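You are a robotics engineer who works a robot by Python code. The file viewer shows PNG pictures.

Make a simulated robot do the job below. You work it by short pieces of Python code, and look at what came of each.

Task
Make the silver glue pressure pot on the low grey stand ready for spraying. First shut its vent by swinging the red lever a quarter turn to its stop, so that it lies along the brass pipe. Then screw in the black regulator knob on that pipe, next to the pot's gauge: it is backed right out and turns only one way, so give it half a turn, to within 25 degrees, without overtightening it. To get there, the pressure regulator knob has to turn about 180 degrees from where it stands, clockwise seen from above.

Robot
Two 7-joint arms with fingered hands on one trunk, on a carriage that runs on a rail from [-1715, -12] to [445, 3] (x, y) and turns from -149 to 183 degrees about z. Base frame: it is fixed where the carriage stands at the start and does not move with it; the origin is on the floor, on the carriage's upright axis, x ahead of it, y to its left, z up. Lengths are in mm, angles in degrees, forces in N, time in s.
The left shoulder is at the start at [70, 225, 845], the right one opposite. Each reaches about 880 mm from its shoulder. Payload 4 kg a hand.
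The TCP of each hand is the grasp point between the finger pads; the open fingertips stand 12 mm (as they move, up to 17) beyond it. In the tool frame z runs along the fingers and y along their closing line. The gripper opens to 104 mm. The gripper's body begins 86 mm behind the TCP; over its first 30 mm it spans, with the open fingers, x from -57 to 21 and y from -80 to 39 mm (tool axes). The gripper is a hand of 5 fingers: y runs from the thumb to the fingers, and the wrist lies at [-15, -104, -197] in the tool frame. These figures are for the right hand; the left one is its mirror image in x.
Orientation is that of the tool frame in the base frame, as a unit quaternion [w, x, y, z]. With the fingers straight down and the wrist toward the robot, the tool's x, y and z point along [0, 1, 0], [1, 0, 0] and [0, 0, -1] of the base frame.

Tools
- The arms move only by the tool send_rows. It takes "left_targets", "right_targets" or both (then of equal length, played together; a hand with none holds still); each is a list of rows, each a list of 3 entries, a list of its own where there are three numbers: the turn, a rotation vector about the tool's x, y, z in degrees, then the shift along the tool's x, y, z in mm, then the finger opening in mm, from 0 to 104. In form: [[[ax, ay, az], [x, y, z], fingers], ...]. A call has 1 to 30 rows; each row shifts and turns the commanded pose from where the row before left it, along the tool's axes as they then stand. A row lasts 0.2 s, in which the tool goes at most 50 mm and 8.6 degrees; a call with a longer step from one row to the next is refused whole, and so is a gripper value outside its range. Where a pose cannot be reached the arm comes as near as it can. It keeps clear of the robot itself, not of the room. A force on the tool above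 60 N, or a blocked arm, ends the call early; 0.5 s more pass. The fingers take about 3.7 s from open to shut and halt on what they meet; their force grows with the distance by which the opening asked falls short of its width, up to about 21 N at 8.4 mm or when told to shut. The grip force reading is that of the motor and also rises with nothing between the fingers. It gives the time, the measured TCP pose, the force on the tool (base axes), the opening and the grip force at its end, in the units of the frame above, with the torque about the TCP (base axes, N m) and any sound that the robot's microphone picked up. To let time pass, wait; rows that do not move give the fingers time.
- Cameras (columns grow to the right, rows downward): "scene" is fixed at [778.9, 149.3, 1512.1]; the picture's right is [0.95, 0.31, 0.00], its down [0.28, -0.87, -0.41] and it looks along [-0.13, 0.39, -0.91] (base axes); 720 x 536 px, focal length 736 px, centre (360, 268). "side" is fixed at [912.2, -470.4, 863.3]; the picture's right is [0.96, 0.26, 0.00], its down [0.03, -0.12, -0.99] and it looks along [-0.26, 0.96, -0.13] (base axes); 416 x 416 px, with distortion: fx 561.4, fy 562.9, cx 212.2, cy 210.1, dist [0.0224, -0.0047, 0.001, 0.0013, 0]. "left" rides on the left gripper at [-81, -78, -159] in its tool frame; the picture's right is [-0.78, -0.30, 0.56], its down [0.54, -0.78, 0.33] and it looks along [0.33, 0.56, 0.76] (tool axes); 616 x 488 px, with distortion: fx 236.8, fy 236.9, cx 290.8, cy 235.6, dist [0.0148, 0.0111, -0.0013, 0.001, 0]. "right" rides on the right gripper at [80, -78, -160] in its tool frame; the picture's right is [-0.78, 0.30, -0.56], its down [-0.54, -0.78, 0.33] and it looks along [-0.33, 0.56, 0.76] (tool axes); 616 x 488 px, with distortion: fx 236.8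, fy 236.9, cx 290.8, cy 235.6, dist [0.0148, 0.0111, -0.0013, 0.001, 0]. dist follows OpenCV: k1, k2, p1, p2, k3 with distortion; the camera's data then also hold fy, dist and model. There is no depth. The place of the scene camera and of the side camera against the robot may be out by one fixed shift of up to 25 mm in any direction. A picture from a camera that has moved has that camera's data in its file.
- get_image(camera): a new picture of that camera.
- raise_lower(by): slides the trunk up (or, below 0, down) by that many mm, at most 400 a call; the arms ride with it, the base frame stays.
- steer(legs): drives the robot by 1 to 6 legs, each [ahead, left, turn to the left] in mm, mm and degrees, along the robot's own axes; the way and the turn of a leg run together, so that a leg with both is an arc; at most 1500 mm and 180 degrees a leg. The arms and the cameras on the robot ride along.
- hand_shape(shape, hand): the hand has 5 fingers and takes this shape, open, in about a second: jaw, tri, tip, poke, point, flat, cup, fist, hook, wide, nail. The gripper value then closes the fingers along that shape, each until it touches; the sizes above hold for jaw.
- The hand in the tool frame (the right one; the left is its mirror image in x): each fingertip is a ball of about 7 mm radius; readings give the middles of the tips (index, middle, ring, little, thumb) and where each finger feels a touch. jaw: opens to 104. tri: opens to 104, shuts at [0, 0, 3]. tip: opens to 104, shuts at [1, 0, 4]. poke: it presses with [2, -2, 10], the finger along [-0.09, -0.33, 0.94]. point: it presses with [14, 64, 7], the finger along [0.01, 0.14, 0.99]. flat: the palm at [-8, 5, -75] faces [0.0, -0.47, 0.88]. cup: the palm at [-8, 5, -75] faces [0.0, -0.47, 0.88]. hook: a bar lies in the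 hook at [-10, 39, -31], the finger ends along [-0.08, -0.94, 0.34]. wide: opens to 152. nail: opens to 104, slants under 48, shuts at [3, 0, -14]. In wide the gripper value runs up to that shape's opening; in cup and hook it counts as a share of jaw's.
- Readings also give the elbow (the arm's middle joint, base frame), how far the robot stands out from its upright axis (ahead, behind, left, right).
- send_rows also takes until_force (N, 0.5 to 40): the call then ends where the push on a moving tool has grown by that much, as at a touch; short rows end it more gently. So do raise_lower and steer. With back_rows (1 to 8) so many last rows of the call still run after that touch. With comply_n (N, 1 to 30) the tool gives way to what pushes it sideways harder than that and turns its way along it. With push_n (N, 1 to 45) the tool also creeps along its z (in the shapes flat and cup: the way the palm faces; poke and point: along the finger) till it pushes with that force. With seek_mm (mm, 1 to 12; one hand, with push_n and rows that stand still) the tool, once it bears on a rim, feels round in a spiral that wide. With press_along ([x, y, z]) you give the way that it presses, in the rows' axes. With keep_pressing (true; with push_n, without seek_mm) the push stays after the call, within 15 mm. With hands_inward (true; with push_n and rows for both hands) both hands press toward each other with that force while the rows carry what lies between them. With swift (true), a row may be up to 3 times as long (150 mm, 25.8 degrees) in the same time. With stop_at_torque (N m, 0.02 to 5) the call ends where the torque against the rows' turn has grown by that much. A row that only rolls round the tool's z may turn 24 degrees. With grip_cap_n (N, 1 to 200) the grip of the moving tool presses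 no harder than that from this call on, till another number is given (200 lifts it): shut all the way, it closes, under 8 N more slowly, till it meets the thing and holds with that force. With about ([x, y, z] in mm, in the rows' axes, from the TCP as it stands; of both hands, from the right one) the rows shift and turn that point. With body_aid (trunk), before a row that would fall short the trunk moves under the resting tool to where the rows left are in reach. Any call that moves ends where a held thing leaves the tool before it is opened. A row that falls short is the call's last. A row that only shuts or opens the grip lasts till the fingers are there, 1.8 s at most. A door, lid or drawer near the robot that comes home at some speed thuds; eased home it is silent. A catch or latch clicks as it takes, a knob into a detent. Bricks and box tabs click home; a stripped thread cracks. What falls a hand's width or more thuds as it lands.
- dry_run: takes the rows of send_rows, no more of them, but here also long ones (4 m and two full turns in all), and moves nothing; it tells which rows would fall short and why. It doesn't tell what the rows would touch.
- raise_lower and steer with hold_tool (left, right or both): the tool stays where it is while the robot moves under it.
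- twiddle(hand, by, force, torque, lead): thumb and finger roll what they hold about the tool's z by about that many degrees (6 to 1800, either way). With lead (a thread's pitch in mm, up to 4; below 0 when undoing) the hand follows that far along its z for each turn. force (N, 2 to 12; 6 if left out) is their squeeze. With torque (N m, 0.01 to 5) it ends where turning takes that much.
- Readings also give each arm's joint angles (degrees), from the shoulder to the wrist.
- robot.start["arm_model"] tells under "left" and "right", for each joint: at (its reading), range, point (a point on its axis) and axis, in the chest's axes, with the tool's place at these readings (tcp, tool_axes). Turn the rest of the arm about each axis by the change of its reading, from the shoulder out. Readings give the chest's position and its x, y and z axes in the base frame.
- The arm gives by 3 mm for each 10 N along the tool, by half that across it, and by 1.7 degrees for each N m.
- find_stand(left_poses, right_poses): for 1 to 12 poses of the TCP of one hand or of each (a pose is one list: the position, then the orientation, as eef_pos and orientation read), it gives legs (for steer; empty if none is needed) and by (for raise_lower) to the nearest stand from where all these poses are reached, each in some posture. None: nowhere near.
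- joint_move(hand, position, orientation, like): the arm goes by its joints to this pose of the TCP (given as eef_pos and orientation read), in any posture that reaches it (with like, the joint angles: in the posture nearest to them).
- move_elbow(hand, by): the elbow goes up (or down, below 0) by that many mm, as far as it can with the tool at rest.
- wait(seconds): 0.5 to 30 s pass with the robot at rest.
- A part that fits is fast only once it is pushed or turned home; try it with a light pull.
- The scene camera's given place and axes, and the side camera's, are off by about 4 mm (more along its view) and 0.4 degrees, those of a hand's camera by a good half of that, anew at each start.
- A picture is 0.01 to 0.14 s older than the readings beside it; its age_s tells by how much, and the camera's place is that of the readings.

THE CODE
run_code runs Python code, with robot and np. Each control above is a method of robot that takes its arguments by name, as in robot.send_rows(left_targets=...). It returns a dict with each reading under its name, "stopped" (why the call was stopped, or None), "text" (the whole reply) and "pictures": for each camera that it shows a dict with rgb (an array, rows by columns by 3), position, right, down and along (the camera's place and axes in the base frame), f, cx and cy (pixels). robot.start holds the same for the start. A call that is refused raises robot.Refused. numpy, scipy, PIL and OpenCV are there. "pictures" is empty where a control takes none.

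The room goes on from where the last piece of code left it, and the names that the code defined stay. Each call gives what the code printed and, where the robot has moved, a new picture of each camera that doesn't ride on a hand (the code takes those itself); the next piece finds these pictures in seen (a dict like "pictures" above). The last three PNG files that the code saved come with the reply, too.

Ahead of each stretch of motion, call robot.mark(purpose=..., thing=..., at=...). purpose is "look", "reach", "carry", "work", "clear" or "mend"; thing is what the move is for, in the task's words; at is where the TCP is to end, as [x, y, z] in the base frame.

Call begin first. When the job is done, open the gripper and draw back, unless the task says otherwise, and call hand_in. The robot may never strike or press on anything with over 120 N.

Request:
begin()

```text
The code runs in /workdir/runs/start0.
time: 0.0
left_eef_pos: [408.4, 449.2, 876.9]
left_orientation: [0.0, 0.706, 0.708, -0.001]
left_wrist_force: [0.0, 0.2, 0.3]
left_ft_torque: [-0.04, -0.01, 0.01]
left_grip_width: 103.7
left_grip_force: 0.0
left_shape: jaw
left_fingertips: [[-5.9, 58.3, 2.8], [10.5, 59.1, 4.7], [28.5, 59.9, 0.0], [42.3, 57.5, -19.1], [-0.2, -58.8, 2.8]]
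left_joint angles: [18.2, 90.9, 25.5, 111.6, 93.3, -96.0, 22.2]
left_elbow: [82.6, 564.8, 865.0]
right_eef_pos: [575.7, 80.8, 891.8]
right_orientation: [-0.001, 0.708, 0.707, -0.001]
right_wrist_force: [-0.1, 0.6, 0.0]
right_ft_torque: [-0.01, 0.02, -0.02]
right_grip_width: 103.8
right_grip_force: 0.0
right_shape: jaw
right_fingertips: [[6.2, 57.6, 2.8], [-10.8, 59.0, 4.0], [-27.8, 59.1, -0.2], [-42.7, 57.2, -19.3], [0.7, -59.5, 1.6]]
right_joint angles: [113.8, 3.0, -79.2, 73.6, -105.5, 95.8, -111.4]
right_elbow: [380.6, -224.5, 984.0]
trunk travel left (down, up): [-340.0, 600.0]
robot x, y, heading: [-3.6, 2.7, 0.1]
stands out: [666.0, 1936.0, 628.0, 292.0]
chest position: [-0.5, -0.0, 844.4]
chest axes: [[1.0, 0.0, 0.0], [0.0, 1.0, 0.0], [0.0, 0.0, 1.0]]
at 0 s; pictures: scene, side
```

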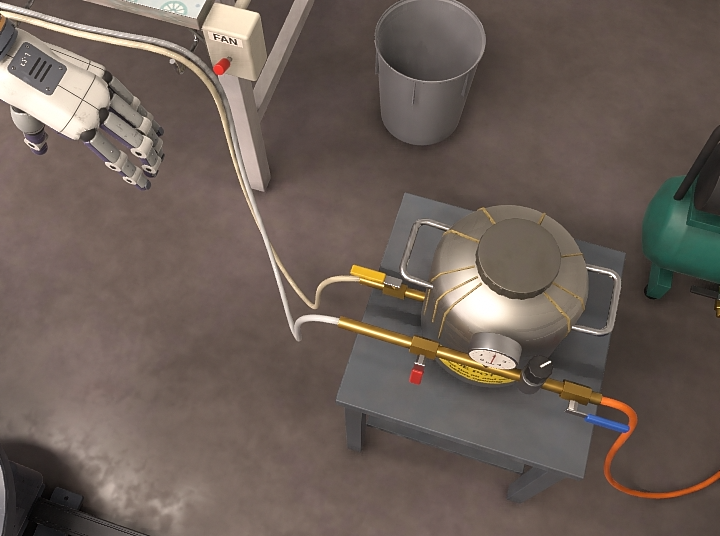

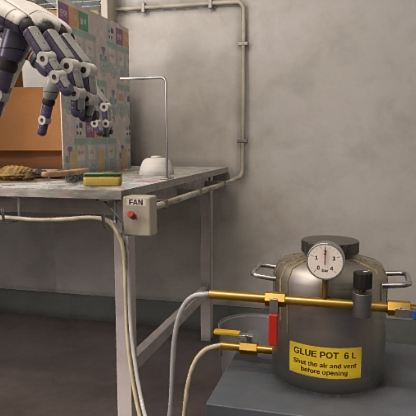

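```python
import json
from PIL import Image
s=robot.start
for k,v in s.items():
    if k not in('pictures','text'): print(k, v)
for c,p in s['pictures'].items():
    print(c,{k:v for k,v in p.items() if k!='rgb'})
def crop(rgb,box,sc,name):
    im=Image.fromarray(np.asarray(rgb).astype('uint8')).crop(box)
    im=im.resize((im.width*sc,im.height*sc),Image.BICUBIC); im.save(name)
crop(s['pictures']['scene']['rgb'],(320,180,660,500),3,'a.png')
crop(s['pictures']['side']['rgb'],(196,210,416,416),5,'b.png')
```

```text
stopped None
time 0.0
left_eef_pos [408.4, 449.2, 876.9]
left_orientation [0.0, 0.706, 0.708, -0.001]
left_wrist_force [0.0, 0.2, 0.3]
left_ft_torque [-0.04, -0.01, 0.01]
left_grip_width 103.7
left_grip_force 0.0
left_shape jaw
left_fingertips [[-5.9, 58.3, 2.8], [10.5, 59.1, 4.7], [28.5, 59.9, 0.0], [42.3, 57.5, -19.1], [-0.2, -58.8, 2.8]]
left_joint angles [18.2, 90.9, 25.5, 111.6, 93.3, -96.0, 22.2]
left_elbow [82.6, 564.8, 865.0]
right_eef_pos [575.7, 80.8, 891.8]
right_orientation [-0.001, 0.708, 0.707, -0.001]
right_wrist_force [-0.1, 0.6, 0.0]
right_ft_torque [-0.01, 0.02, -0.02]
right_grip_width 103.8
right_grip_force 0.0
right_shape jaw
right_fingertips [[6.2, 57.6, 2.8], [-10.8, 59.0, 4.0], [-27.8, 59.1, -0.2], [-42.7, 57.2, -19.3], [0.7, -59.5, 1.6]]
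right_joint angles [113.8, 3.0, -79.2, 73.6, -105.5, 95.8, -111.4]
right_elbow [380.6, -224.5, 984.0]
trunk travel left (down, up) [-340.0, 600.0]
robot x, y, heading [-3.6, 2.7, 0.1]
stands out [666.0, 1936.0, 628.0, 292.0]
chest position [-0.5, -0.0, 844.4]
chest axes [[1.0, 0.0, 0.0], [0.0, 1.0, 0.0], [0.0, 0.0, 1.0]]
arm_model {'left': {'at': [18.22, 90.9, 25.53, 111.64, 93.26, -95.97, 22.2], 'range': [[-66.0, 170.0], [-23.0, 147.0], [-147.0, 147.0], [2.0, 144.0], [-164.0, 164.0], [-115.0, 115.0], [-172.0, 172.0]], 'point': [[70.0, 155.0, 0.0], [70.0, 225.0, 0.0], [69.5, 327.0, 1.5], [82.8, 564.8, 18.9], [157.0, 545.0, 89.5], [303.4, 463.4, 228.2], [336.5, 463.4, 184.3]], 'axis': [[0.0, -1.0, 0.0], [0.9498, 0.0, 0.3127], [0.0049, -0.9999, -0.0149], [0.6916, 0.0141, -0.7222], [-0.6732, 0.375, -0.6373], [-0.3007, -0.9262, -0.2273], [-0.6019, -0.0005, 0.7986]], 'slides': [False, False, False, False, False, False, False], 'tcp': [407.9, 448.5, 31.0], 'tool_axes': [[-0.0011, 1.0, -0.0001], [1.0, 0.0011, 0.0001], [0.0001, -0.0001, -1.0]]}, 'right': {'at': [113.8, 3.02, -79.18, 73.65, -105.54, 95.77, -111.37], 'range': [[-66.0, 170.0], [-23.0, 147.0], [-147.0, 147.0], [2.0, 144.0], [-164.0, 164.0], [-115.0, 115.0], [-172.0, 172.0]], 'point': [[70.0, -155.0, 0.0], [70.0, -225.0, 0.0], [163.2, -230.4, 41.1], [380.1, -223.3, 140.9], [421.3, -135.0, 178.1], [471.4, 66.6, 243.0], [504.4, 66.5, 199.0]], 'axis': [[0.0, -1.0, 0.0], [0.4036, 0.0, -0.9149], [0.9137, -0.0527, 0.403], [-0.4055, -0.1874, 0.8947], [0.23, 0.9263, 0.2983], [-0.7437, 0.365, -0.5601], [0.6014, -0.0006, -0.799]], 'slides': [False, False, False, False, False, False, False], 'tcp': [575.7, 81.5, 45.7], 'tool_axes': [[0.0009, 1.0, -0.0001], [1.0, -0.0009, -0.0005], [-0.0005, -0.0001, -1.0]]}}
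scene {'position': array([ 778.9,  149.3, 1512.1]), 'right': array([0.9519, 0.3063, 0.    ]), 'down': array([ 0.2791, -0.8674, -0.4121]), 'along': array([-0.1262,  0.3923, -0.9111]), 'f': 736.3, 'cx': 360.0, 'cy': 268.0, 'age_s': 0.051}
right {'position': array([ 498.8,  161.2, 1049.8]), 'right': array([ 0.2961, -0.7767,  0.5561]), 'down': array([-0.7779, -0.5339, -0.3314]), 'along': array([ 0.5543, -0.3345, -0.7622]), 'f': 236.8, 'cx': 290.8, 'cy': 235.6, 'fy': 236.9, 'dist': array([ 0.0148,  0.0111, -0.0013,  0.001 ,  0.    ]), 'model': 'radial', 'age_s': 0.039}
left {'position': array([ 329. ,  367.4, 1035.9]), 'right': array([-0.2962, -0.7761, -0.5568]), 'down': array([-0.7768,  0.5349, -0.3324]), 'along': array([ 0.5558,  0.334 , -0.7612]), 'f': 236.8, 'cx': 290.8, 'cy': 235.6, 'fy': 236.9, 'dist': array([ 0.0148,  0.0111, -0.0013,  0.001 ,  0.    ]), 'model': 'radial', 'age_s': 0.036}
side {'position': array([ 912.2, -470.4,  863.3]), 'right': array([0.9646, 0.2639, 0.    ]), 'down': array([ 0.0336, -0.1228, -0.9919]), 'along': array([-0.2617,  0.9567, -0.1273]), 'f': 561.4, 'cx': 212.2, 'cy': 210.1, 'fy': 562.9, 'dist': array([ 0.0224, -0.0047,  0.001 ,  0.0013,  0.    ]), 'model': 'radial', 'age_s': 0.033}
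at 0 s; pictures: a.png, b.png
```

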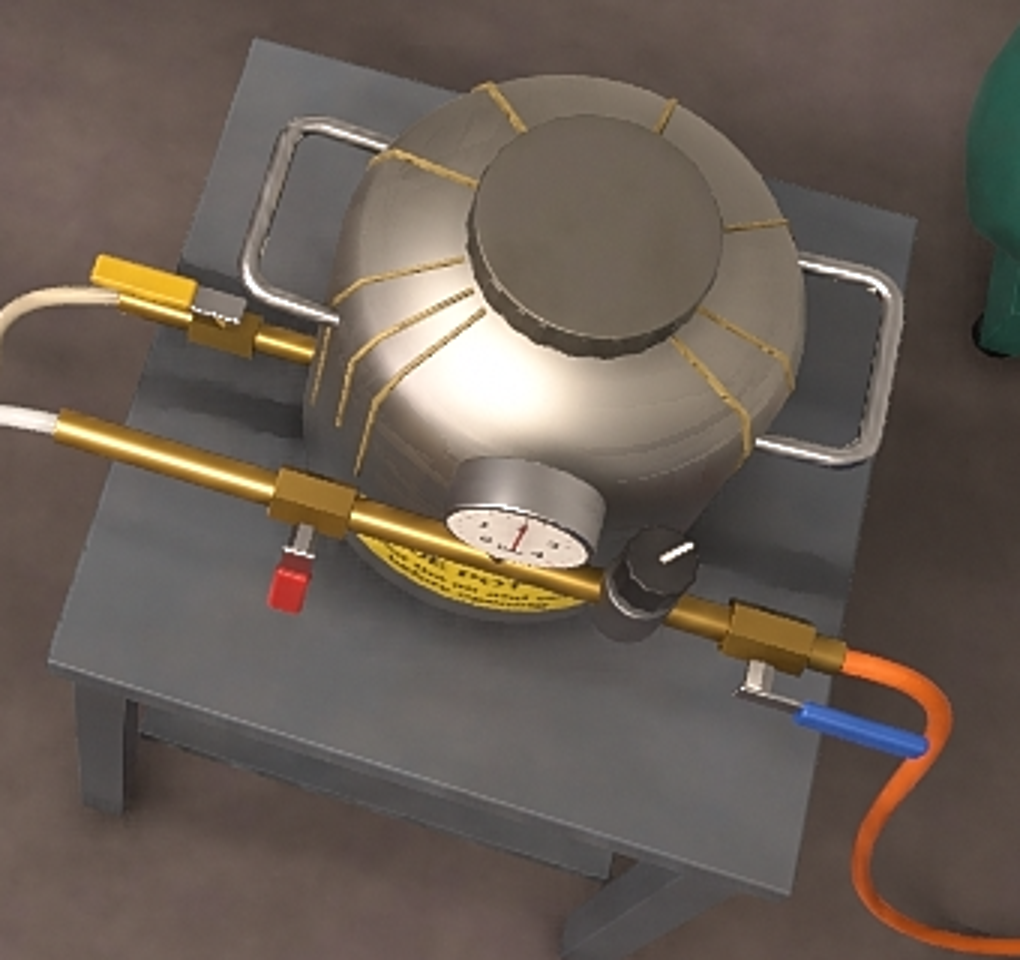

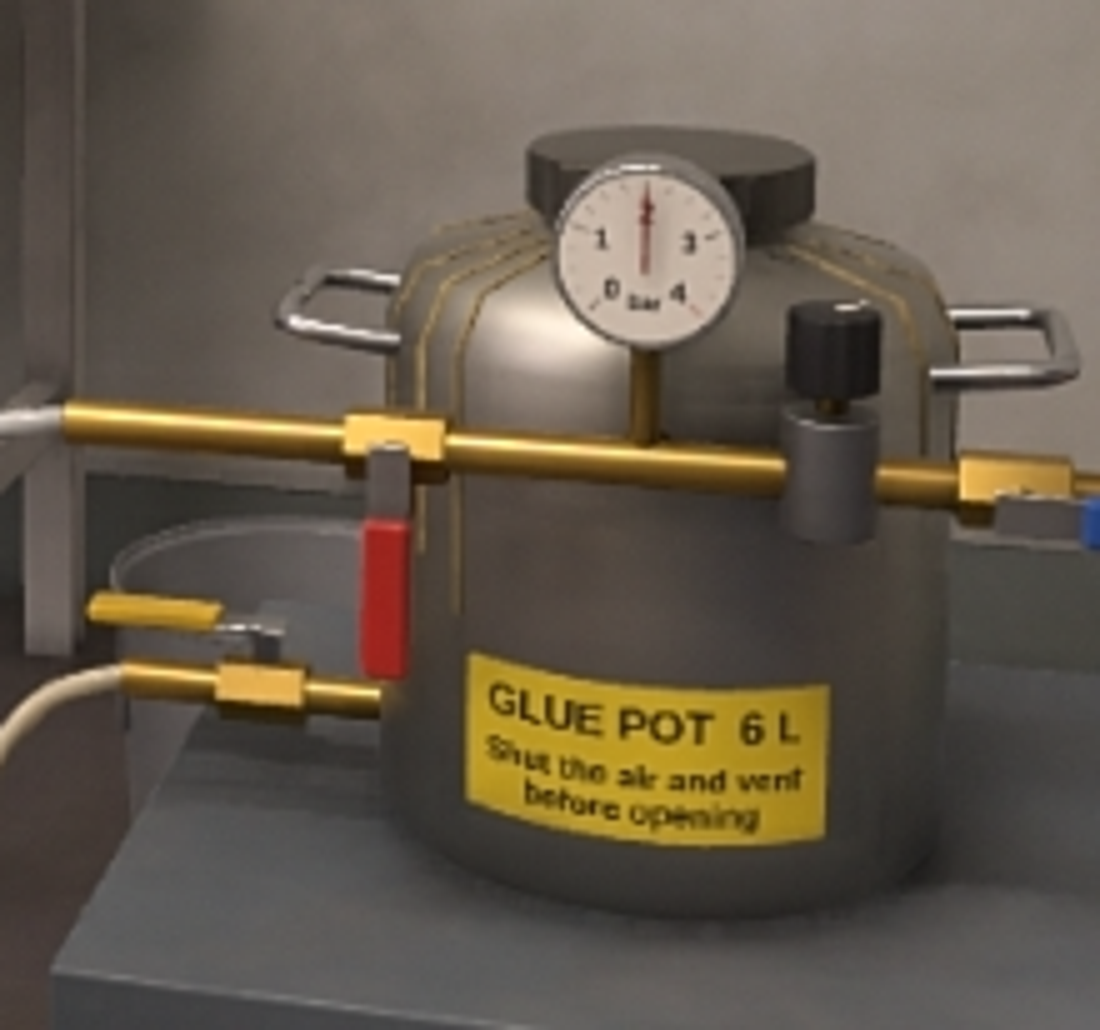

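```python
import cv2
from scipy.spatial.transform import Rotation as Rot
P0=s['pictures']
def ray(p,uv):
    K=np.array([[p['f'],0,p['cx']],[0,p.get('fy',p['f']),p['cy']],[0,0,1.]])
    d=np.array(p.get('dist',np.zeros(5)),float)
    x,y=cv2.undistortPoints(np.array([[uv]],float),K,d)[0,0]
    v=x*np.array(p['right'])+y*np.array(p['down'])+np.array(p['along'])
    return np.array(p['position'],float),v/np.linalg.norm(v)
def proj(p,X):
    K=np.array([[p['f'],0,p['cx']],[0,p.get('fy',p['f']),p['cy']],[0,0,1.]])
    d=np.array(p.get('dist',np.zeros(5)),float)
    R=np.array([p['right'],p['down'],p['along']])
    Xc=(np.atleast_2d(X)-p['position'])@R.T
    return cv2.projectPoints(Xc.astype(float),np.zeros(3),np.zeros(3),K,d)[0][:,0]
def tri(obs):
    A=np.zeros((3,3));b=np.zeros(3);rs=[]
    for p,uv in obs:
        o,v=ray(p,uv);M=np.eye(3)-np.outer(v,v);A+=M;b+=M@o;rs.append((o,M))
    X=np.linalg.solve(A,b)
    return X.round(1),[round(float(np.linalg.norm(M@(X-o))),1) for o,M in rs]
A=lambda x,y:(320+x/3-.5,180+y/3-.5)
B=lambda x,y:(196+x/5-.5,210+y/5-.5)
pts={'pipe_left':((58,424),(66,422)),'vent_body':((314,502),(395,438)),'redtop':((291,570),(386,522)),'redtip':((285,606),(384,677)),'knobtop':((666,558),(834,309)),'gauge':((518,537),(648,257)),'blue_body':((768,638),(1015,484)),'yellowtip':((97,268),(90,606)),'lid':((597,222),(671,150)),'standFL':((49,661),(53,970)),'bluestart':((800,714),(1085,522))}
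for k,(a,b) in pts.items():
    print(k,tri([(P0['scene'],A(*a)),(P0['side'],B(*b))]))
Image.fromarray(P0['right']['rgb']).resize((1232,976),Image.BICUBIC).save('a.png')
Image.fromarray(P0['left']['rgb']).resize((1232,976),Image.BICUBIC).save('b.png')
```

```text
pipe_left (array([648.8, 464.8, 588.9]), [1.0, 1.0])
vent_body (array([766.8, 463.4, 592.5]), [0.8, 0.8])
redtop (array([766.8, 437.8, 570.7]), [2.2, 2.2])
redtip (array([767.5, 436.6, 517.4]), [1.6, 1.6])
knobtop (array([910.3, 465.8, 646.3]), [1.0, 1.0])
gauge (array([850.4, 450.2, 663.4]), [1.8, 1.8])
blue_body (array([967.7, 464.2, 592.6]), [1.7, 1.7])
yellowtip (array([624.3, 590. , 476.6]), [0.4, 0.4])
lid (array([848.7, 590.6, 674.2]), [1.8, 1.8])
standFL (array([660.9, 402.2, 416.3]), [1.6, 1.6])
bluestart (array([987.2, 437. , 590. ]), [1.7, 1.7])
at 0 s; pictures: a.png, b.png
```

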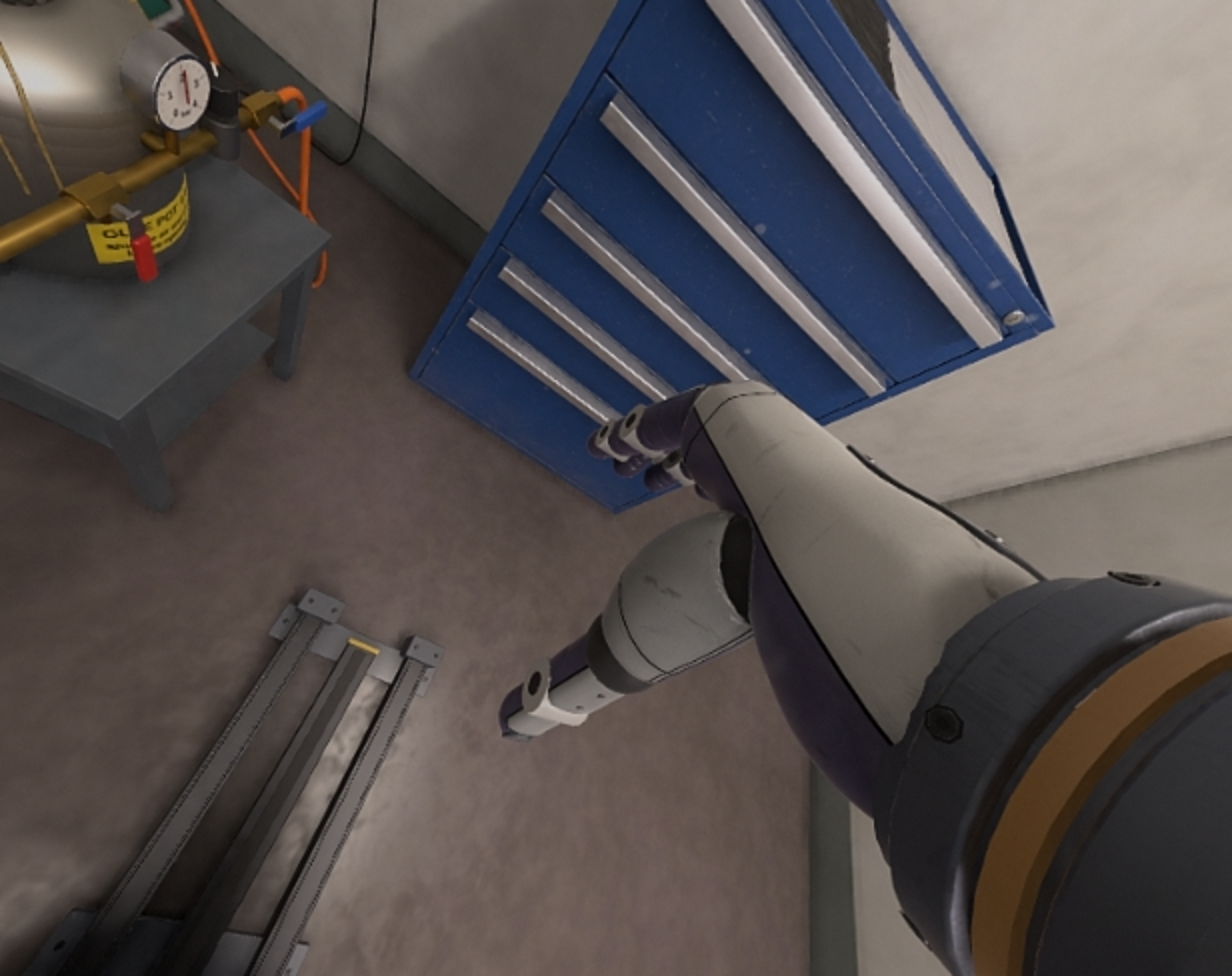

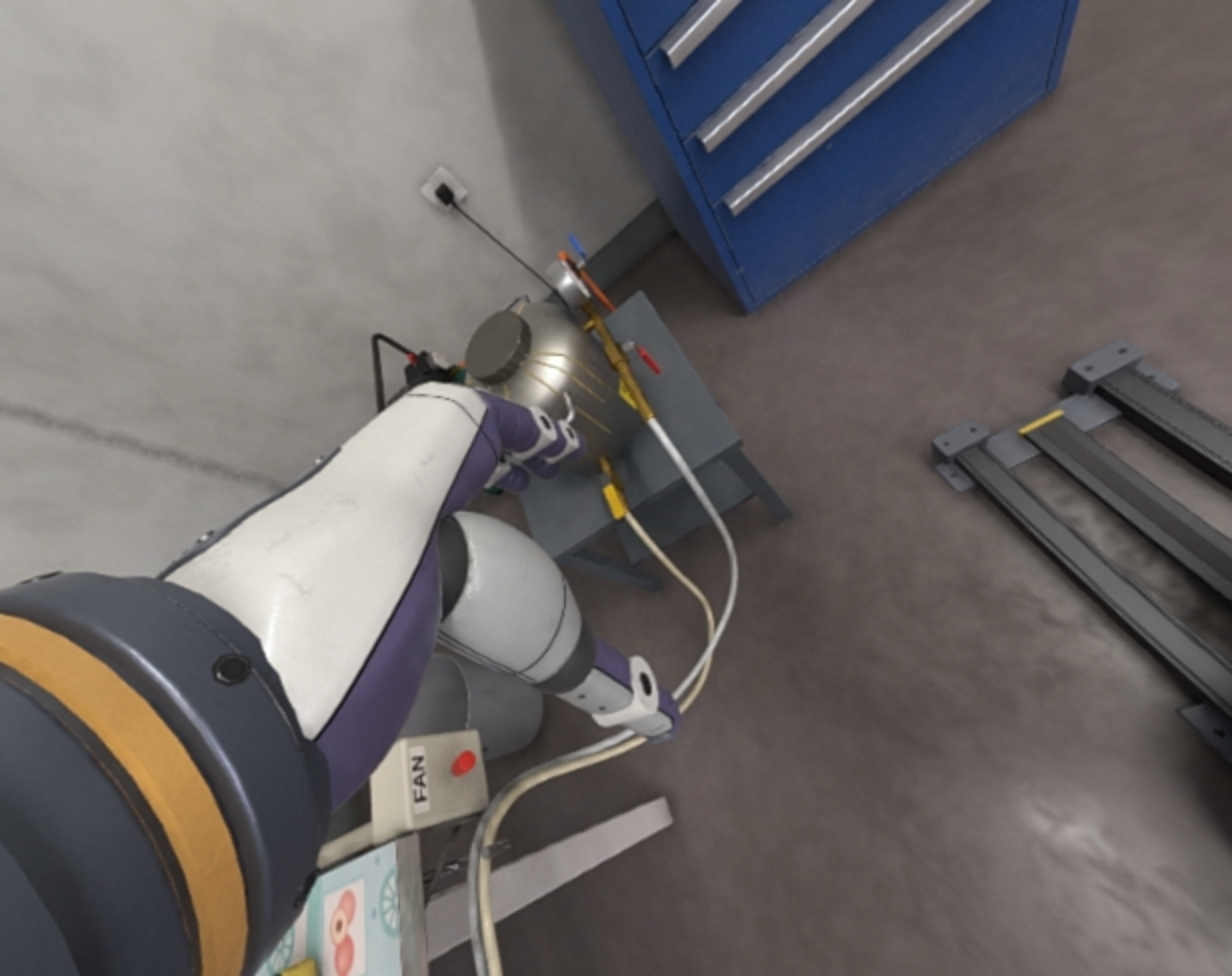

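```python
crop(P0['right']['rgb'],(0,0,180,220),5,'a.png')
crop(P0['left']['rgb'],(220,100,410,290),6,'b.png')
crop(P0['scene']['rgb'],(395,325,455,395),14,'c.png')
```

```text
at 0 s; pictures: a.png, b.png, c.png
```

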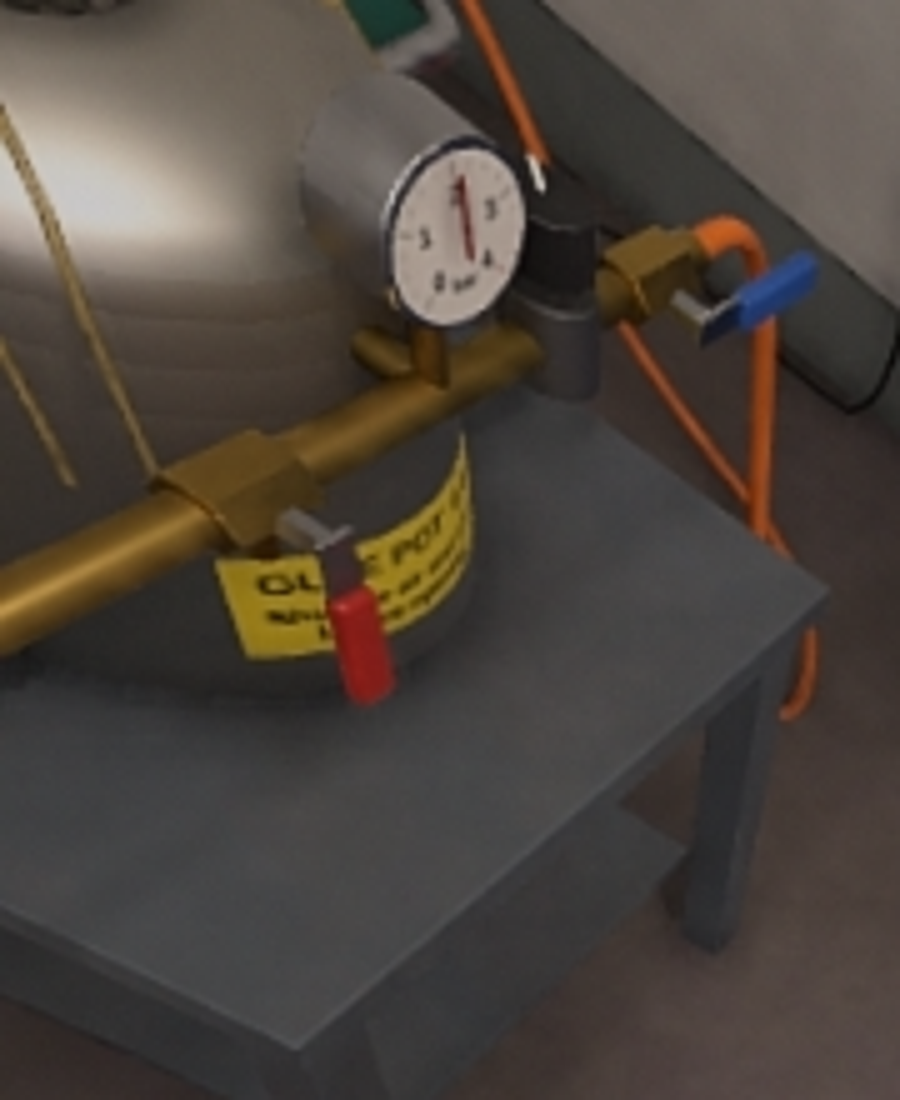

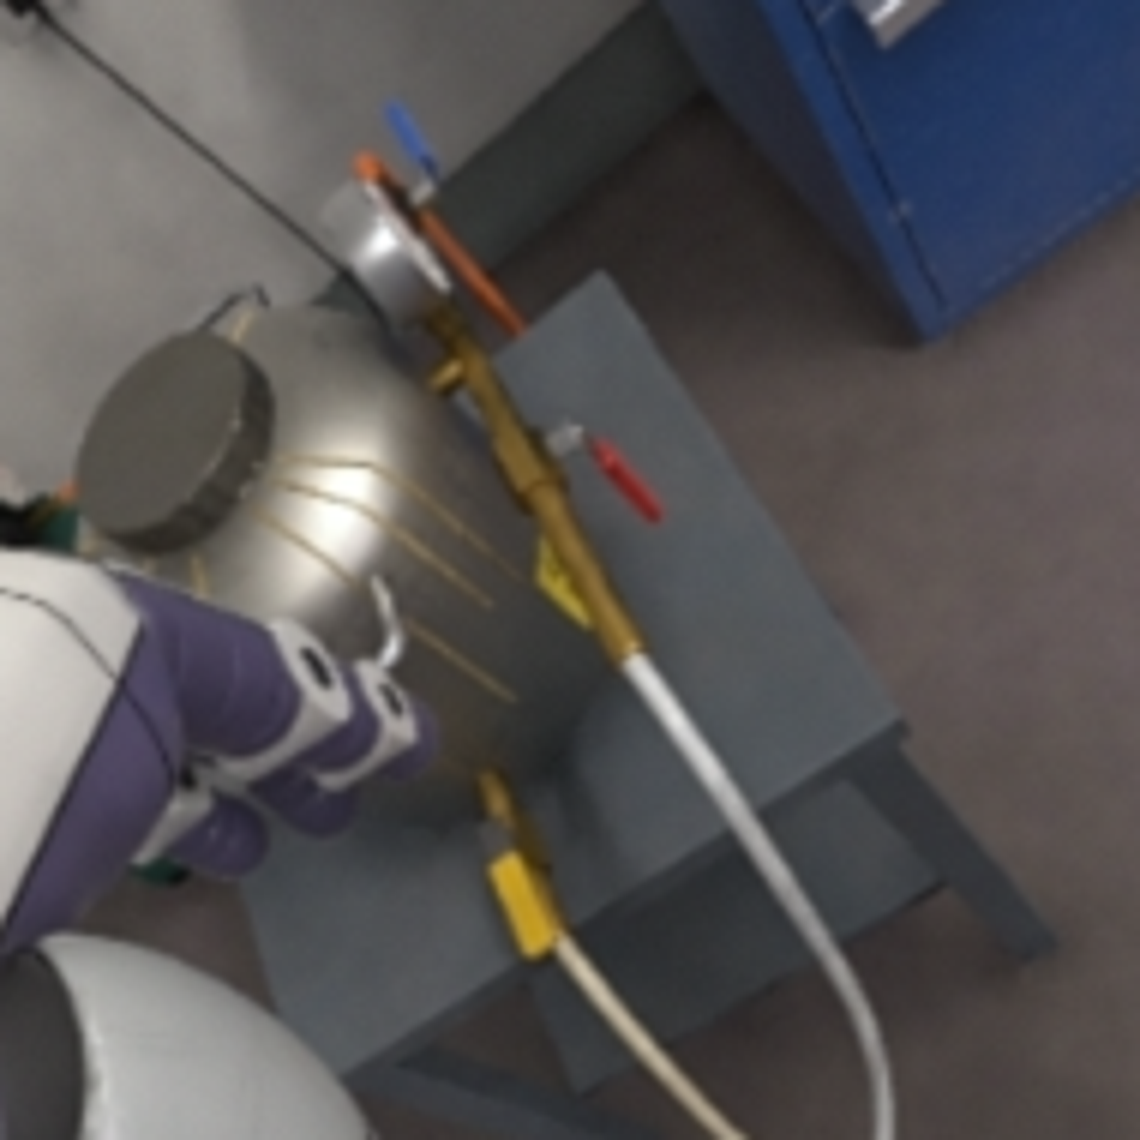

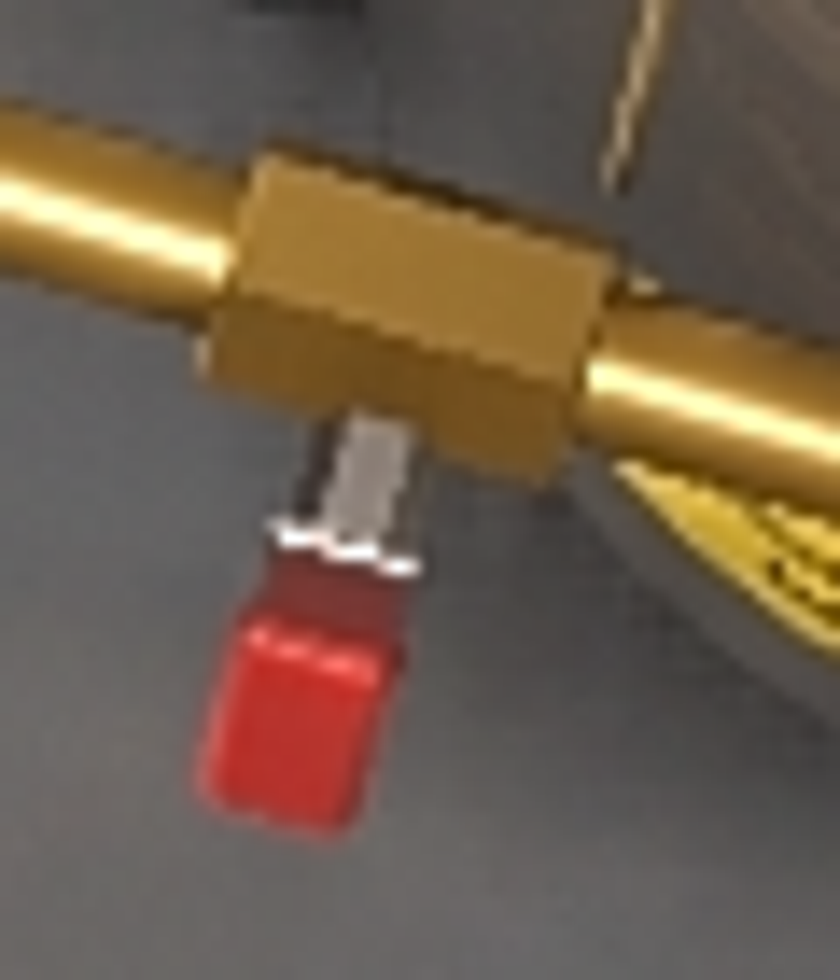

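```python
from scipy.optimize import least_squares
Rr=lambda x,y:(x/5-.5,y/5-.5)
Ll=lambda x,y:(220+x/6-.5,100+y/6-.5)
C=lambda x,y:(395+x/14-.5,325+y/14-.5)
obs={
'redtip':[('scene',P0['scene'],C(280,806)),('side',P0['side'],B(384,677)),('right',P0['right'],Rr(372,700)),('left',P0['left'],Ll(657,517))],
'redtop':[('scene',P0['scene'],C(323,637)),('side',P0['side'],B(386,521)),('right',P0['right'],Rr(351,594)),('left',P0['left'],Ll(598,445))],
'levtop':[('scene',P0['scene'],C(345,550)),('side',P0['side'],B(389,447)),('right',P0['right'],Rr(335,538))],
'gauge':[('scene',P0['scene'],A(518,537)),('side',P0['side'],B(646,258)),('right',P0['right'],Rr(460,238))],
'standFL':[('scene',P0['scene'],A(49,661)),('side',P0['side'],B(53,970)),('right',P0['right'],Rr(298,1048)),('left',P0['left'],Ll(903,716))],
'standFR':[('scene',P0['scene'],A(790,891)),('right',P0['right'],Rr(829,591)),('left',P0['left'],Ll(603,269))],
'pipe_left':[('scene',P0['scene'],A(58,424)),('side',P0['side'],B(66,422)),('left',P0['left'],Ll(631,658))],
'bluetip':[('scene',P0['scene'],A(927,749)),('right',P0['right'],Rr(814,268)),('left',P0['left'],Ll(392,103))],
'yellowtip':[('scene',P0['scene'],A(97,268)),('side',P0['side'],B(90,606)),('left',P0['left'],Ll(543,950))],
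'lid':[('scene',P0['scene'],A(597,224)),('side',P0['side'],B(671,150)),('left',P0['left'],Ll(160,432))],
}
def adj(p,dp,dr):
    q=dict(p);R=Rot.from_rotvec(np.radians(dr))
    M=np.array([p['right'],p['down'],p['along']]).T
    M2=M@R.as_matrix()
    q['right'],q['down'],q['along']=M2.T
    q['position']=np.array(p['position'])+M@dp
    return q
cams=['scene','side','left','right']
def camfix(x,c,p):
    i=cams.index(c); q=adj(p,x[3+6*i:6+6*i],x[6+6*i:9+6*i])
    if i<2: q['position']=q['position']+x[:3]
    return q
def BA(obs):
    names=list(obs)
    X0=np.array([tri([(p,uv) for c,p,uv in obs[n]])[0] for n in names])
    def res(x):
        r=[x[:3]/14]
        for i in range(4):
            r.append(x[3+6*i:6+6*i]/(3 if i<2 else 1.5)); r.append(x[6+6*i:9+6*i]/(.25 if i<2 else .15))
        X=x[27:].reshape(-1,3)
        for n,Xn in zip(names,X):
            for c,p,uv in obs[n]:
                r.append((proj(camfix(x,c,p),Xn)[0]-uv)/0.6)
        return np.concatenate(r)
    o=least_squares(res,np.r_[np.zeros(27),X0.ravel()],loss='soft_l1')
    cov=np.linalg.inv(o.jac.T@o.jac);sd=np.sqrt(np.diag(cov))
    print('cost',o.cost,'shift',o.x[:3].round(1));print(o.x[3:27].reshape(4,6).round(2))
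    for i,n in enumerate(names): print(n,o.x[27+3*i:30+3*i].round(1),sd[27+3*i:30+3*i].round(1))
    return o.x[:27],dict(zip(names,o.x[27:].reshape(-1,3)))
cx_,W=BA(obs)
SC=camfix(cx_,'scene',P0['scene']);SD=camfix(cx_,'side',P0['side'])
for k,(a,b) in pts.items():
    print(k,tri([(SC,A(*a)),(SD,B(*b))]))
```

```text
cost 8.730211524729091 shift [13.4 -2.7  1. ]
[[ 1.06  0.61 -0.74 -0.15 -0.   -0.09]
 [-0.65  0.29  0.61 -0.14 -0.01  0.09]
 [-0.45 -0.23  0.13  0.03 -0.11  0.05]
 [-0.1   0.63 -0.02 -0.01 -0.01 -0.05]]
redtip [781.2 431.8 515.2] [3.2 2.5 4.5]
redtop [781.9 431.9 571.1] [3.2 2.4 3.9]
levtop [782.  433.1 595.8] [3.2 2.4 3.8]
gauge [864.2 445.6 662. ] [3.6 2.4 3.4]
standFL [675.4 395.6 416.6] [2.7 2.4 4.8]
standFR [1051.4  398.9  417.9] [4.7 2.6 5.4]
pipe_left [663.2 459.3 588.4] [2.8 2.5 3.9]
bluetip [1053.7  433.1  592.7] [4.6 2.5 4. ]
yellowtip [638.4 584.5 475.3] [2.7 3.4 5. ]
lid [862.5 586.  671.7] [3.6 3.1 3.7]
pipe_left (array([663. , 459.6, 587.9]), [0.1, 0.1])
vent_body (array([780.9, 458.4, 591.4]), [0.6, 0.6])
redtop (array([780.9, 432.7, 569.8]), [0.7, 0.7])
redtip (array([781.6, 431.3, 516.6]), [0.1, 0.1])
knobtop (array([924.3, 461.5, 645. ]), [0.6, 0.6])
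gauge (array([864.4, 445.7, 662.1]), [0.3, 0.3])
blue_body (array([981.8, 459.8, 591.3]), [0.1, 0.1])
yellowtip (array([638.4, 584.5, 475.5]), [0.8, 0.8])
lid (array([862.6, 586.6, 672.4]), [0.4, 0.4])
standFL (array([675.3, 396.1, 416.2]), [0.2, 0.2])
bluestart (array([1001.3,  432.5,  588.9]), [0.2, 0.2])
at 0 s; pictures: none, as the robot has not moved
```

```python
LC=camfix(cx_,'left',P0['left']);RC=camfix(cx_,'right',P0['right'])
def onz(p,uv,z):
    o,v=ray(p,uv);return (o+v*(z-o[2])/v[2]).round(1)
def ony(p,uv,y):
    o,v=ray(p,uv);return (o+v*(y-o[1])/v[1]).round(1)
def onx(p,uv,x):
    o,v=ray(p,uv);return (o+v*(x-o[0])/v[0]).round(1)
print('fanbtn',tri([(SC,(220,68)),(SD,(131,215)),(LC,(464/2,762/2))]))
print('leg foot',onz(SC,(262,190),0),onz(LC,(670/2,812/2),0))
print('cab',onz(RC,(412/2,376/2),0),onz(RC,(616/2,512/2),0),onz(LC,(750/2,313/2),0),onz(LC,(1057/2,92/2),0))
print('rail end',onz(RC,(320/2,600/2),30),onz(RC,(425/2,648/2),30))
crop(P0['side']['rgb'],(0,0,260,260),4,'a.png')
crop(P0['scene']['rgb'],(0,0,330,210),3,'b.png')
crop(P0['scene']['rgb'],(505,340,570,400),14,'c.png')
def Q(R):
    q=Rot.from_matrix(R).as_quat();return [q[3],q[0],q[1],q[2]]
def RM(q): return Rot.from_quat([q[1],q[2],q[3],q[0]]).as_matrix()
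def frame(y,z):
    z=np.array(z,float);z/=np.linalg.norm(z);y=np.array(y,float);y-=z*(y@z);y/=np.linalg.norm(y)
    return np.array([np.cross(y,z),y,z]).T
RL0=frame([1,0,0],[0,1,0]);RL1=frame([0,0,-1],[0,1,0]);RK=frame([np.cos(np.radians(75)),np.sin(np.radians(75)),0],[0,0,-1])
poses=[[781,370,540]+Q(RL0),[781,431,540]+Q(RL0),[731,431,590]+Q(RL1),[924,460,635]+Q(RK),[924,460,730]+Q(RK)]
print(robot.find_stand(right_poses=poses))
```

```text
fanbtn (array([396.5, 734.7, 682.1]), [0.3, 0.2, 0.4])
leg foot [302.5 914.4   0. ] [281.2 908.6   0. ]
cab [1206.4  219.5    0. ] [1209.9 -450.1    0. ] [1197.6  225.2    0. ] [1190.5 -440.7    0. ]
rail end [657.  114.7  30. ] [ 657.1 -103.6   30. ]
{'stopped': None, 'text': 'legs: [[368.1, 2.6, 0.0], [0.0, 0.0, 60.0]]\nby: 0.0', 'legs': [[368.1, 2.6, 0.0], [0.0, 0.0, 60.0]], 'by': 0.0, 'pictures': {}}
at 0 s; pictures: scene, side, a.png, b.png, c.png
```

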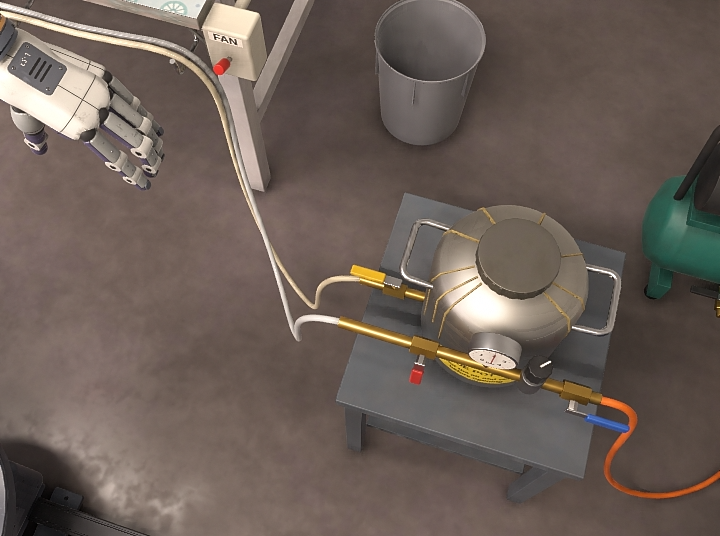

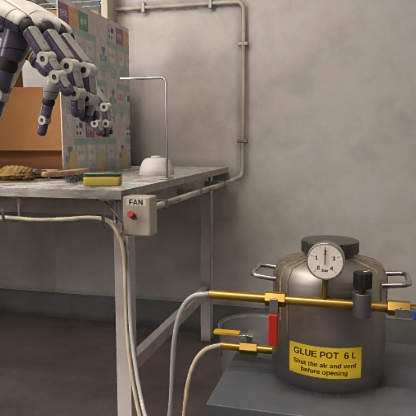

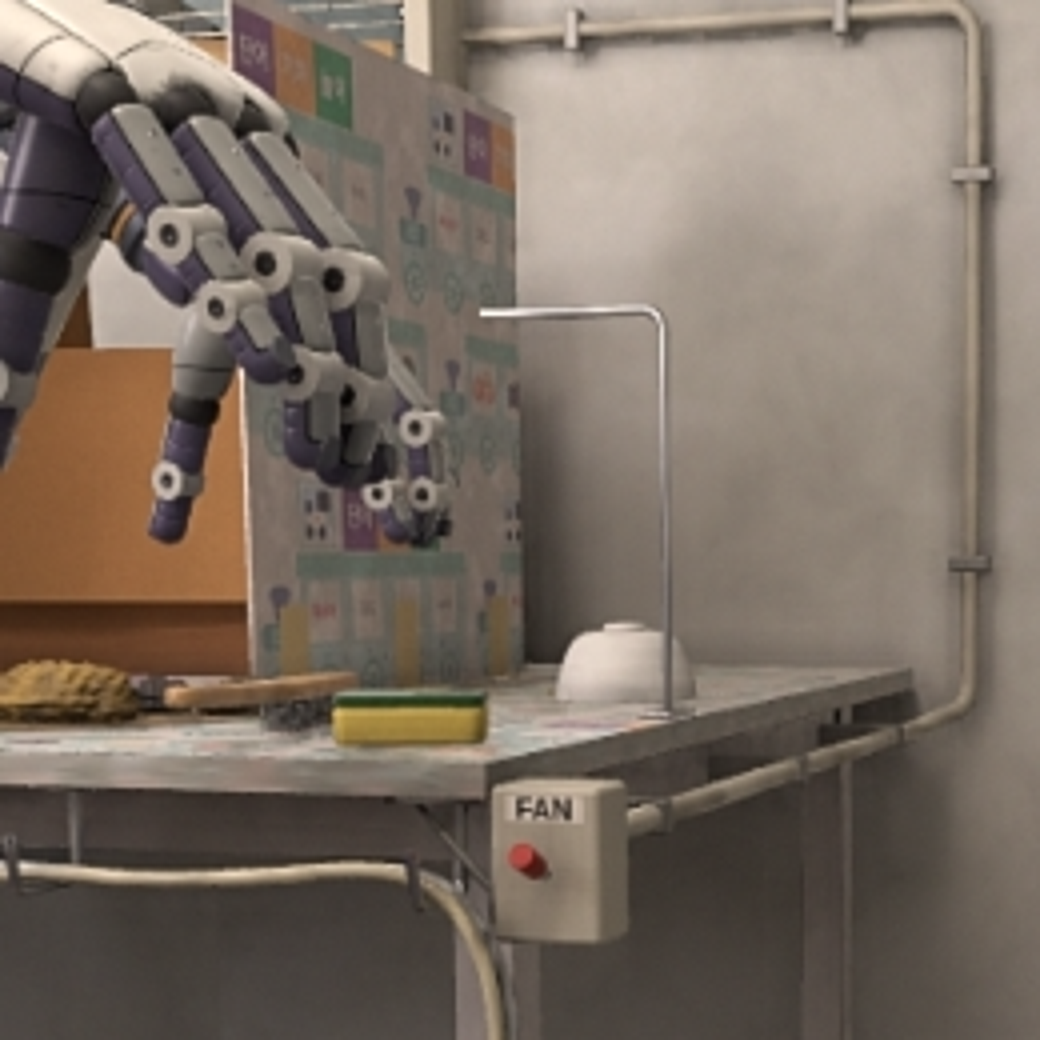

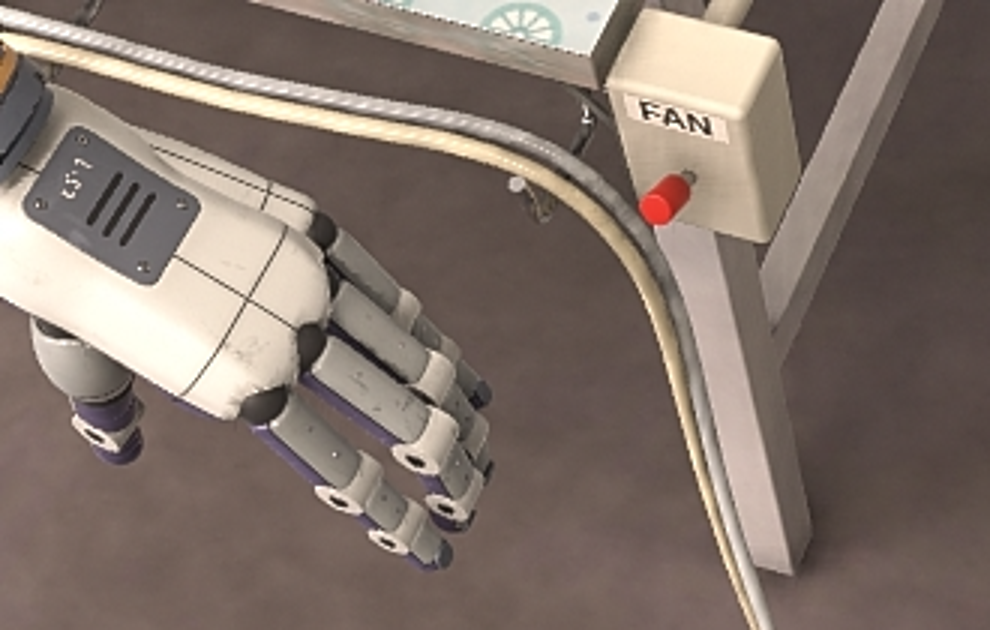

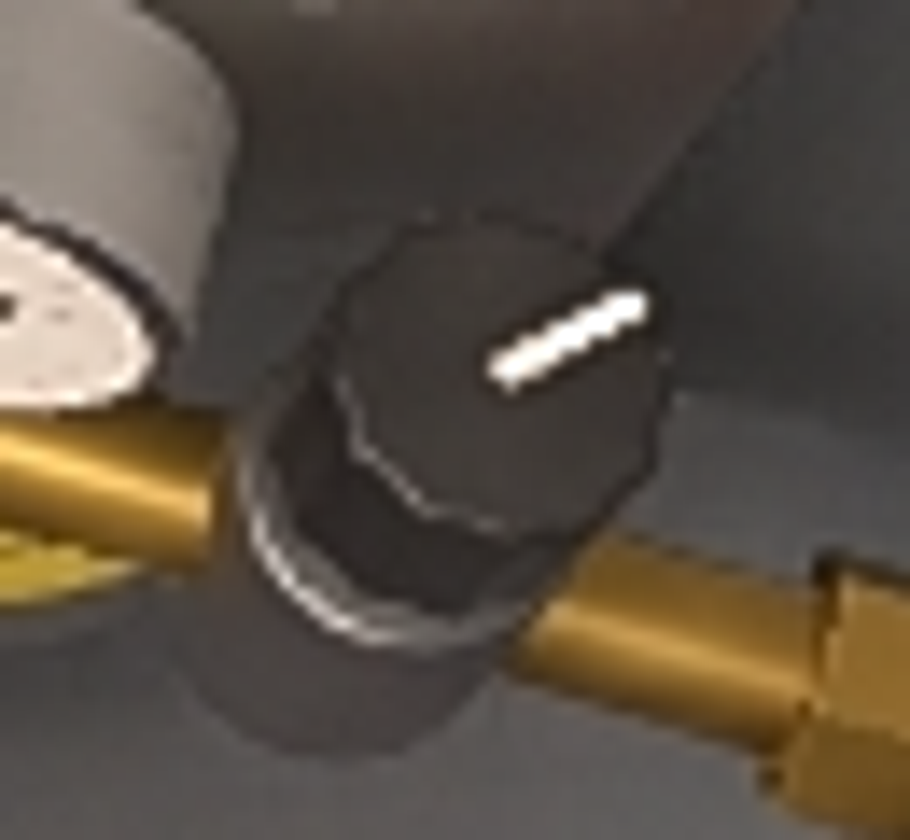

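```python
K_=lambda x,y:(505+x/14-.5,340+y/14-.5)
print('knob centre',onz(SC,K_(505,374),645),'edges',onz(SC,K_(336,374),645),onz(SC,K_(674,374),645))
def mark_angle(rgb,cam,ctr,z=645,thr=170,rad=13.5):
    g=np.asarray(rgb).astype(np.float32).min(2)
    u=np.arange(-16,16.01,.25);X,Y=np.meshgrid(u,u)
    uv=proj(cam,np.c_[ctr[0]+X.ravel(),ctr[1]+Y.ravel(),np.full(X.size,z)]).astype(np.float32)
    im=cv2.remap(g,uv[:,0].reshape(X.shape),uv[:,1].reshape(X.shape),cv2.INTER_LINEAR)
    m=(im>thr)&(np.hypot(X,Y)<rad)
    if m.sum()<10: return None
    p=np.c_[X[m],Y[m]];c=p.mean(0);w,v=np.linalg.eigh(np.cov(p.T));d=v[:,1]*np.sign(v[:,1]@c)
    return round(np.degrees(np.arctan2(d[1],d[0])),1),round(np.degrees(np.arctan2(c[1],c[0])),1),c.round(1),int(m.sum())
kc=onz(SC,K_(505,374),645)
print(mark_angle(P0['scene']['rgb'],SC,kc),mark_angle(seen['scene']['rgb'],SC,kc))
AM=s['arm_model']['right']
lo,hi=np.array(AM['range']).T
def fk(q):
    R=np.eye(3);t=np.zeros(3);pts_=[]
    for a,p,q0,qi in zip(AM['axis'],AM['point'],AM['at'],q):
        a=np.array(a);p=np.array(p);pts_.append(R@p+t)
        Ri=cv2.Rodrigues(a/np.linalg.norm(a)*np.radians(qi-q0))[0]
        t=t+R@(p-Ri@p);R=R@Ri
    return R@np.array(AM['tcp'])+t,R@np.array(AM['tool_axes']).T,pts_
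def jac(q):
    R=np.eye(3);t=np.zeros(3);ax=[];ps=[]
    for a,p,q0,qi in zip(AM['axis'],AM['point'],AM['at'],q):
        a=np.array(a);a=a/np.linalg.norm(a);p=np.array(p);ps.append(R@p+t);ax.append(R@a)
        Ri=cv2.Rodrigues(a*np.radians(qi-q0))[0];t=t+R@(p-Ri@p);R=R@Ri
    P=R@np.array(AM['tcp'])+t
    return P,R@np.array(AM['tool_axes']).T,np.array([np.r_[np.cross(a,P-p)/300,a] for a,p in zip(ax,ps)]).T
def ik(q,P,R,n=12):
    q=np.array(q,float)
    for i in range(n):
        p,r,J=jac(q);e=np.r_[(P-p)/300,Rot.from_matrix(R@r.T).as_rotvec()]
        Ji=J.T@np.linalg.inv(J@J.T+1e-4*np.eye(6))
        u=(q-(lo+hi)/2)/((hi-lo)/2)
        dq=Ji@e+(np.eye(7)-Ji@J)@(-0.05*u**5)*(i<n-3)
        q=np.clip(q+np.degrees(dq),lo,hi)
    p,r,J=jac(q);return q,np.linalg.norm(P-p)
def interp(P0_,R0,P1,R1,n):
    rv=Rot.from_matrix(R0.T@R1).as_rotvec()
    return [(np.array(P0_)+(np.array(P1)-P0_)*t,R0@Rot.from_rotvec(rv*t).as_matrix()) for t in np.arange(1,n+1)/n]
Rz=lambda a:Rot.from_euler('z',a,degrees=True).as_matrix()
Ry=lambda a:Rot.from_euler('y',a,degrees=True).as_matrix()
Rx=lambda a:Rot.from_euler('x',a,degrees=True).as_matrix()
PIV=np.array([781.5,432.,589.5])
def evalstand(x,th,z=844,tilt=0):
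    Rc=Rz(th);tc=np.array([x,3,z]);q=np.array(AM['at'])
    p,r,_=fk(q);p=Rc@p+tc;r=Rc@r
    R0=Rx(-tilt)@RL0;g=PIV+[0,0,-50]
    segs=[interp(p,r,g+[0,-80,20],R0,20),interp(g+[0,-80,20],R0,g,R0,4),[(PIV+Ry(a)@(g-PIV),Ry(a)@R0) for a in range(10,91,10)]]
    p,r=segs[-1][-1];segs.append(interp(p,r,p+[0,-50,0],r,3));segs.append(interp(p+[0,-50,0],r,np.array([924,440,720.]),RK,15));segs.append(interp(np.array([924,440,720.]),RK,np.array([924,460,635.]),RK,4))
    print('stand',x,th,z,tilt)
    for sg in segs:
        em=0;mm=999
        for P,R in sg:
            q,e=ik(q,Rc.T@(P-tc),Rc.T@R);em=max(em,e);mm=min(mm,np.minimum(q-lo,hi-q).min())
        print('  ',q.round(),'err',round(em,1),'margin',round(mm),'elbow',(Rc@fk(q)[2][3]+tc).round())
for x,th in [(420,35),(420,45),(400,55),(365,60)]: evalstand(x,th)
```

```text
knob centre [924.1 460.3 645. ] edges [910.1 455.8 645. ] [938.1 464.8 645. ]
(np.float64(45.1), np.float64(47.6), array([4.5, 4.9]), 502) (np.float64(45.1), np.float64(47.6), array([4.5, 4.9]), 502)
stand 420 35 844 0
   [  96.  -23. -147.  108. -164.  104.   76.] err 52.5 margin 0 elbow [777. 153. 858.]
   [  89.  -23. -147.   90. -164.   92.   68.] err 41.4 margin 0 elbow [777. 153. 824.]
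   [  86.   12. -113.  108. -159.   42.   80.] err 18.1 margin 0 elbow [911.   9. 812.]
   [  75.   22. -103.  118. -160.   48.   67.] err 0.0 margin 4 elbow [923. -53. 755.]
   [ 102.   10.  -98.   68.  -89.   55. -159.] err 0.0 margin 10 elbow [901.  15. 914.]
   [  94.    7.  -99.   63.  -96.   49. -159.] err 0.0 margin 13 elbow [896.  36. 862.]
stand 420 45 844 0
   [  94.  -14. -147.  114. -164.  111.   76.] err 58.7 margin 0 elbow [795. 191. 849.]
   [  90.  -16. -147.   97. -164.   99.   70.] err 51.8 margin 0 elbow [786. 195. 828.]
   [  87.   23. -115.  116. -164.   47.   86.] err 24.7 margin 0 elbow [936.  37. 818.]
   [  72.   33. -102.  125. -164.   53.   71.] err 2.6 margin 0 elbow [947. -30. 751.]
   [ 104.   26. -100.   80.  -93.   55. -151.] err 0.0 margin 5 elbow [938.  16. 919.]
   [  96.   23. -101.   77. -101.   49. -149.] err 0.0 margin 21 elbow [936.  38. 872.]
stand 400 55 844 0
   [  93.   -2. -147.  120. -164.  115.   79.] err 69.6 margin 0 elbow [799. 224. 845.]
   [  90.   -4. -147.  104. -164.  104.   72.] err 60.1 margin 0 elbow [792. 227. 829.]
   [  84.   39. -113.  123. -164.   49.   84.] err 37.2 margin 0 elbow [945.  40. 807.]
   [  63.   49.  -93.  131. -164.   55.   67.] err 9.1 margin 0 elbow [945. -36. 734.]
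   [ 102.   43.  -95.   88.  -99.   60. -150.] err 0.0 margin 4 elbow [950.  18. 897.]
   [  94.   40.  -98.   85. -105.   52. -148.] err 0.0 margin 22 elbow [947.  38. 861.]
stand 365 60 844 0
   [  94.    7. -147.  123. -164.  115.   80.] err 80.9 margin 0 elbow [791. 230. 852.]
   [  91.    5. -147.  107. -164.  104.   74.] err 69.5 margin 0 elbow [783. 235. 835.]
   [  78.   52. -107.  125. -164.   46.   77.] err 50.2 margin 0 elbow [926.  13. 792.]
   [  58.   61.  -88.  132. -164.   49.   65.] err 4.8 margin 0 elbow [921. -56. 747.]
   [  98.   52.  -90.   88.  -99.   63. -156.] err 0.0 margin 6 elbow [927.  18. 877.]
   [  91.   49.  -94.   85. -104.   53. -153.] err 0.0 margin 17 elbow [925.  35. 848.]
at 0 s; pictures: none, as the robot has not moved
```

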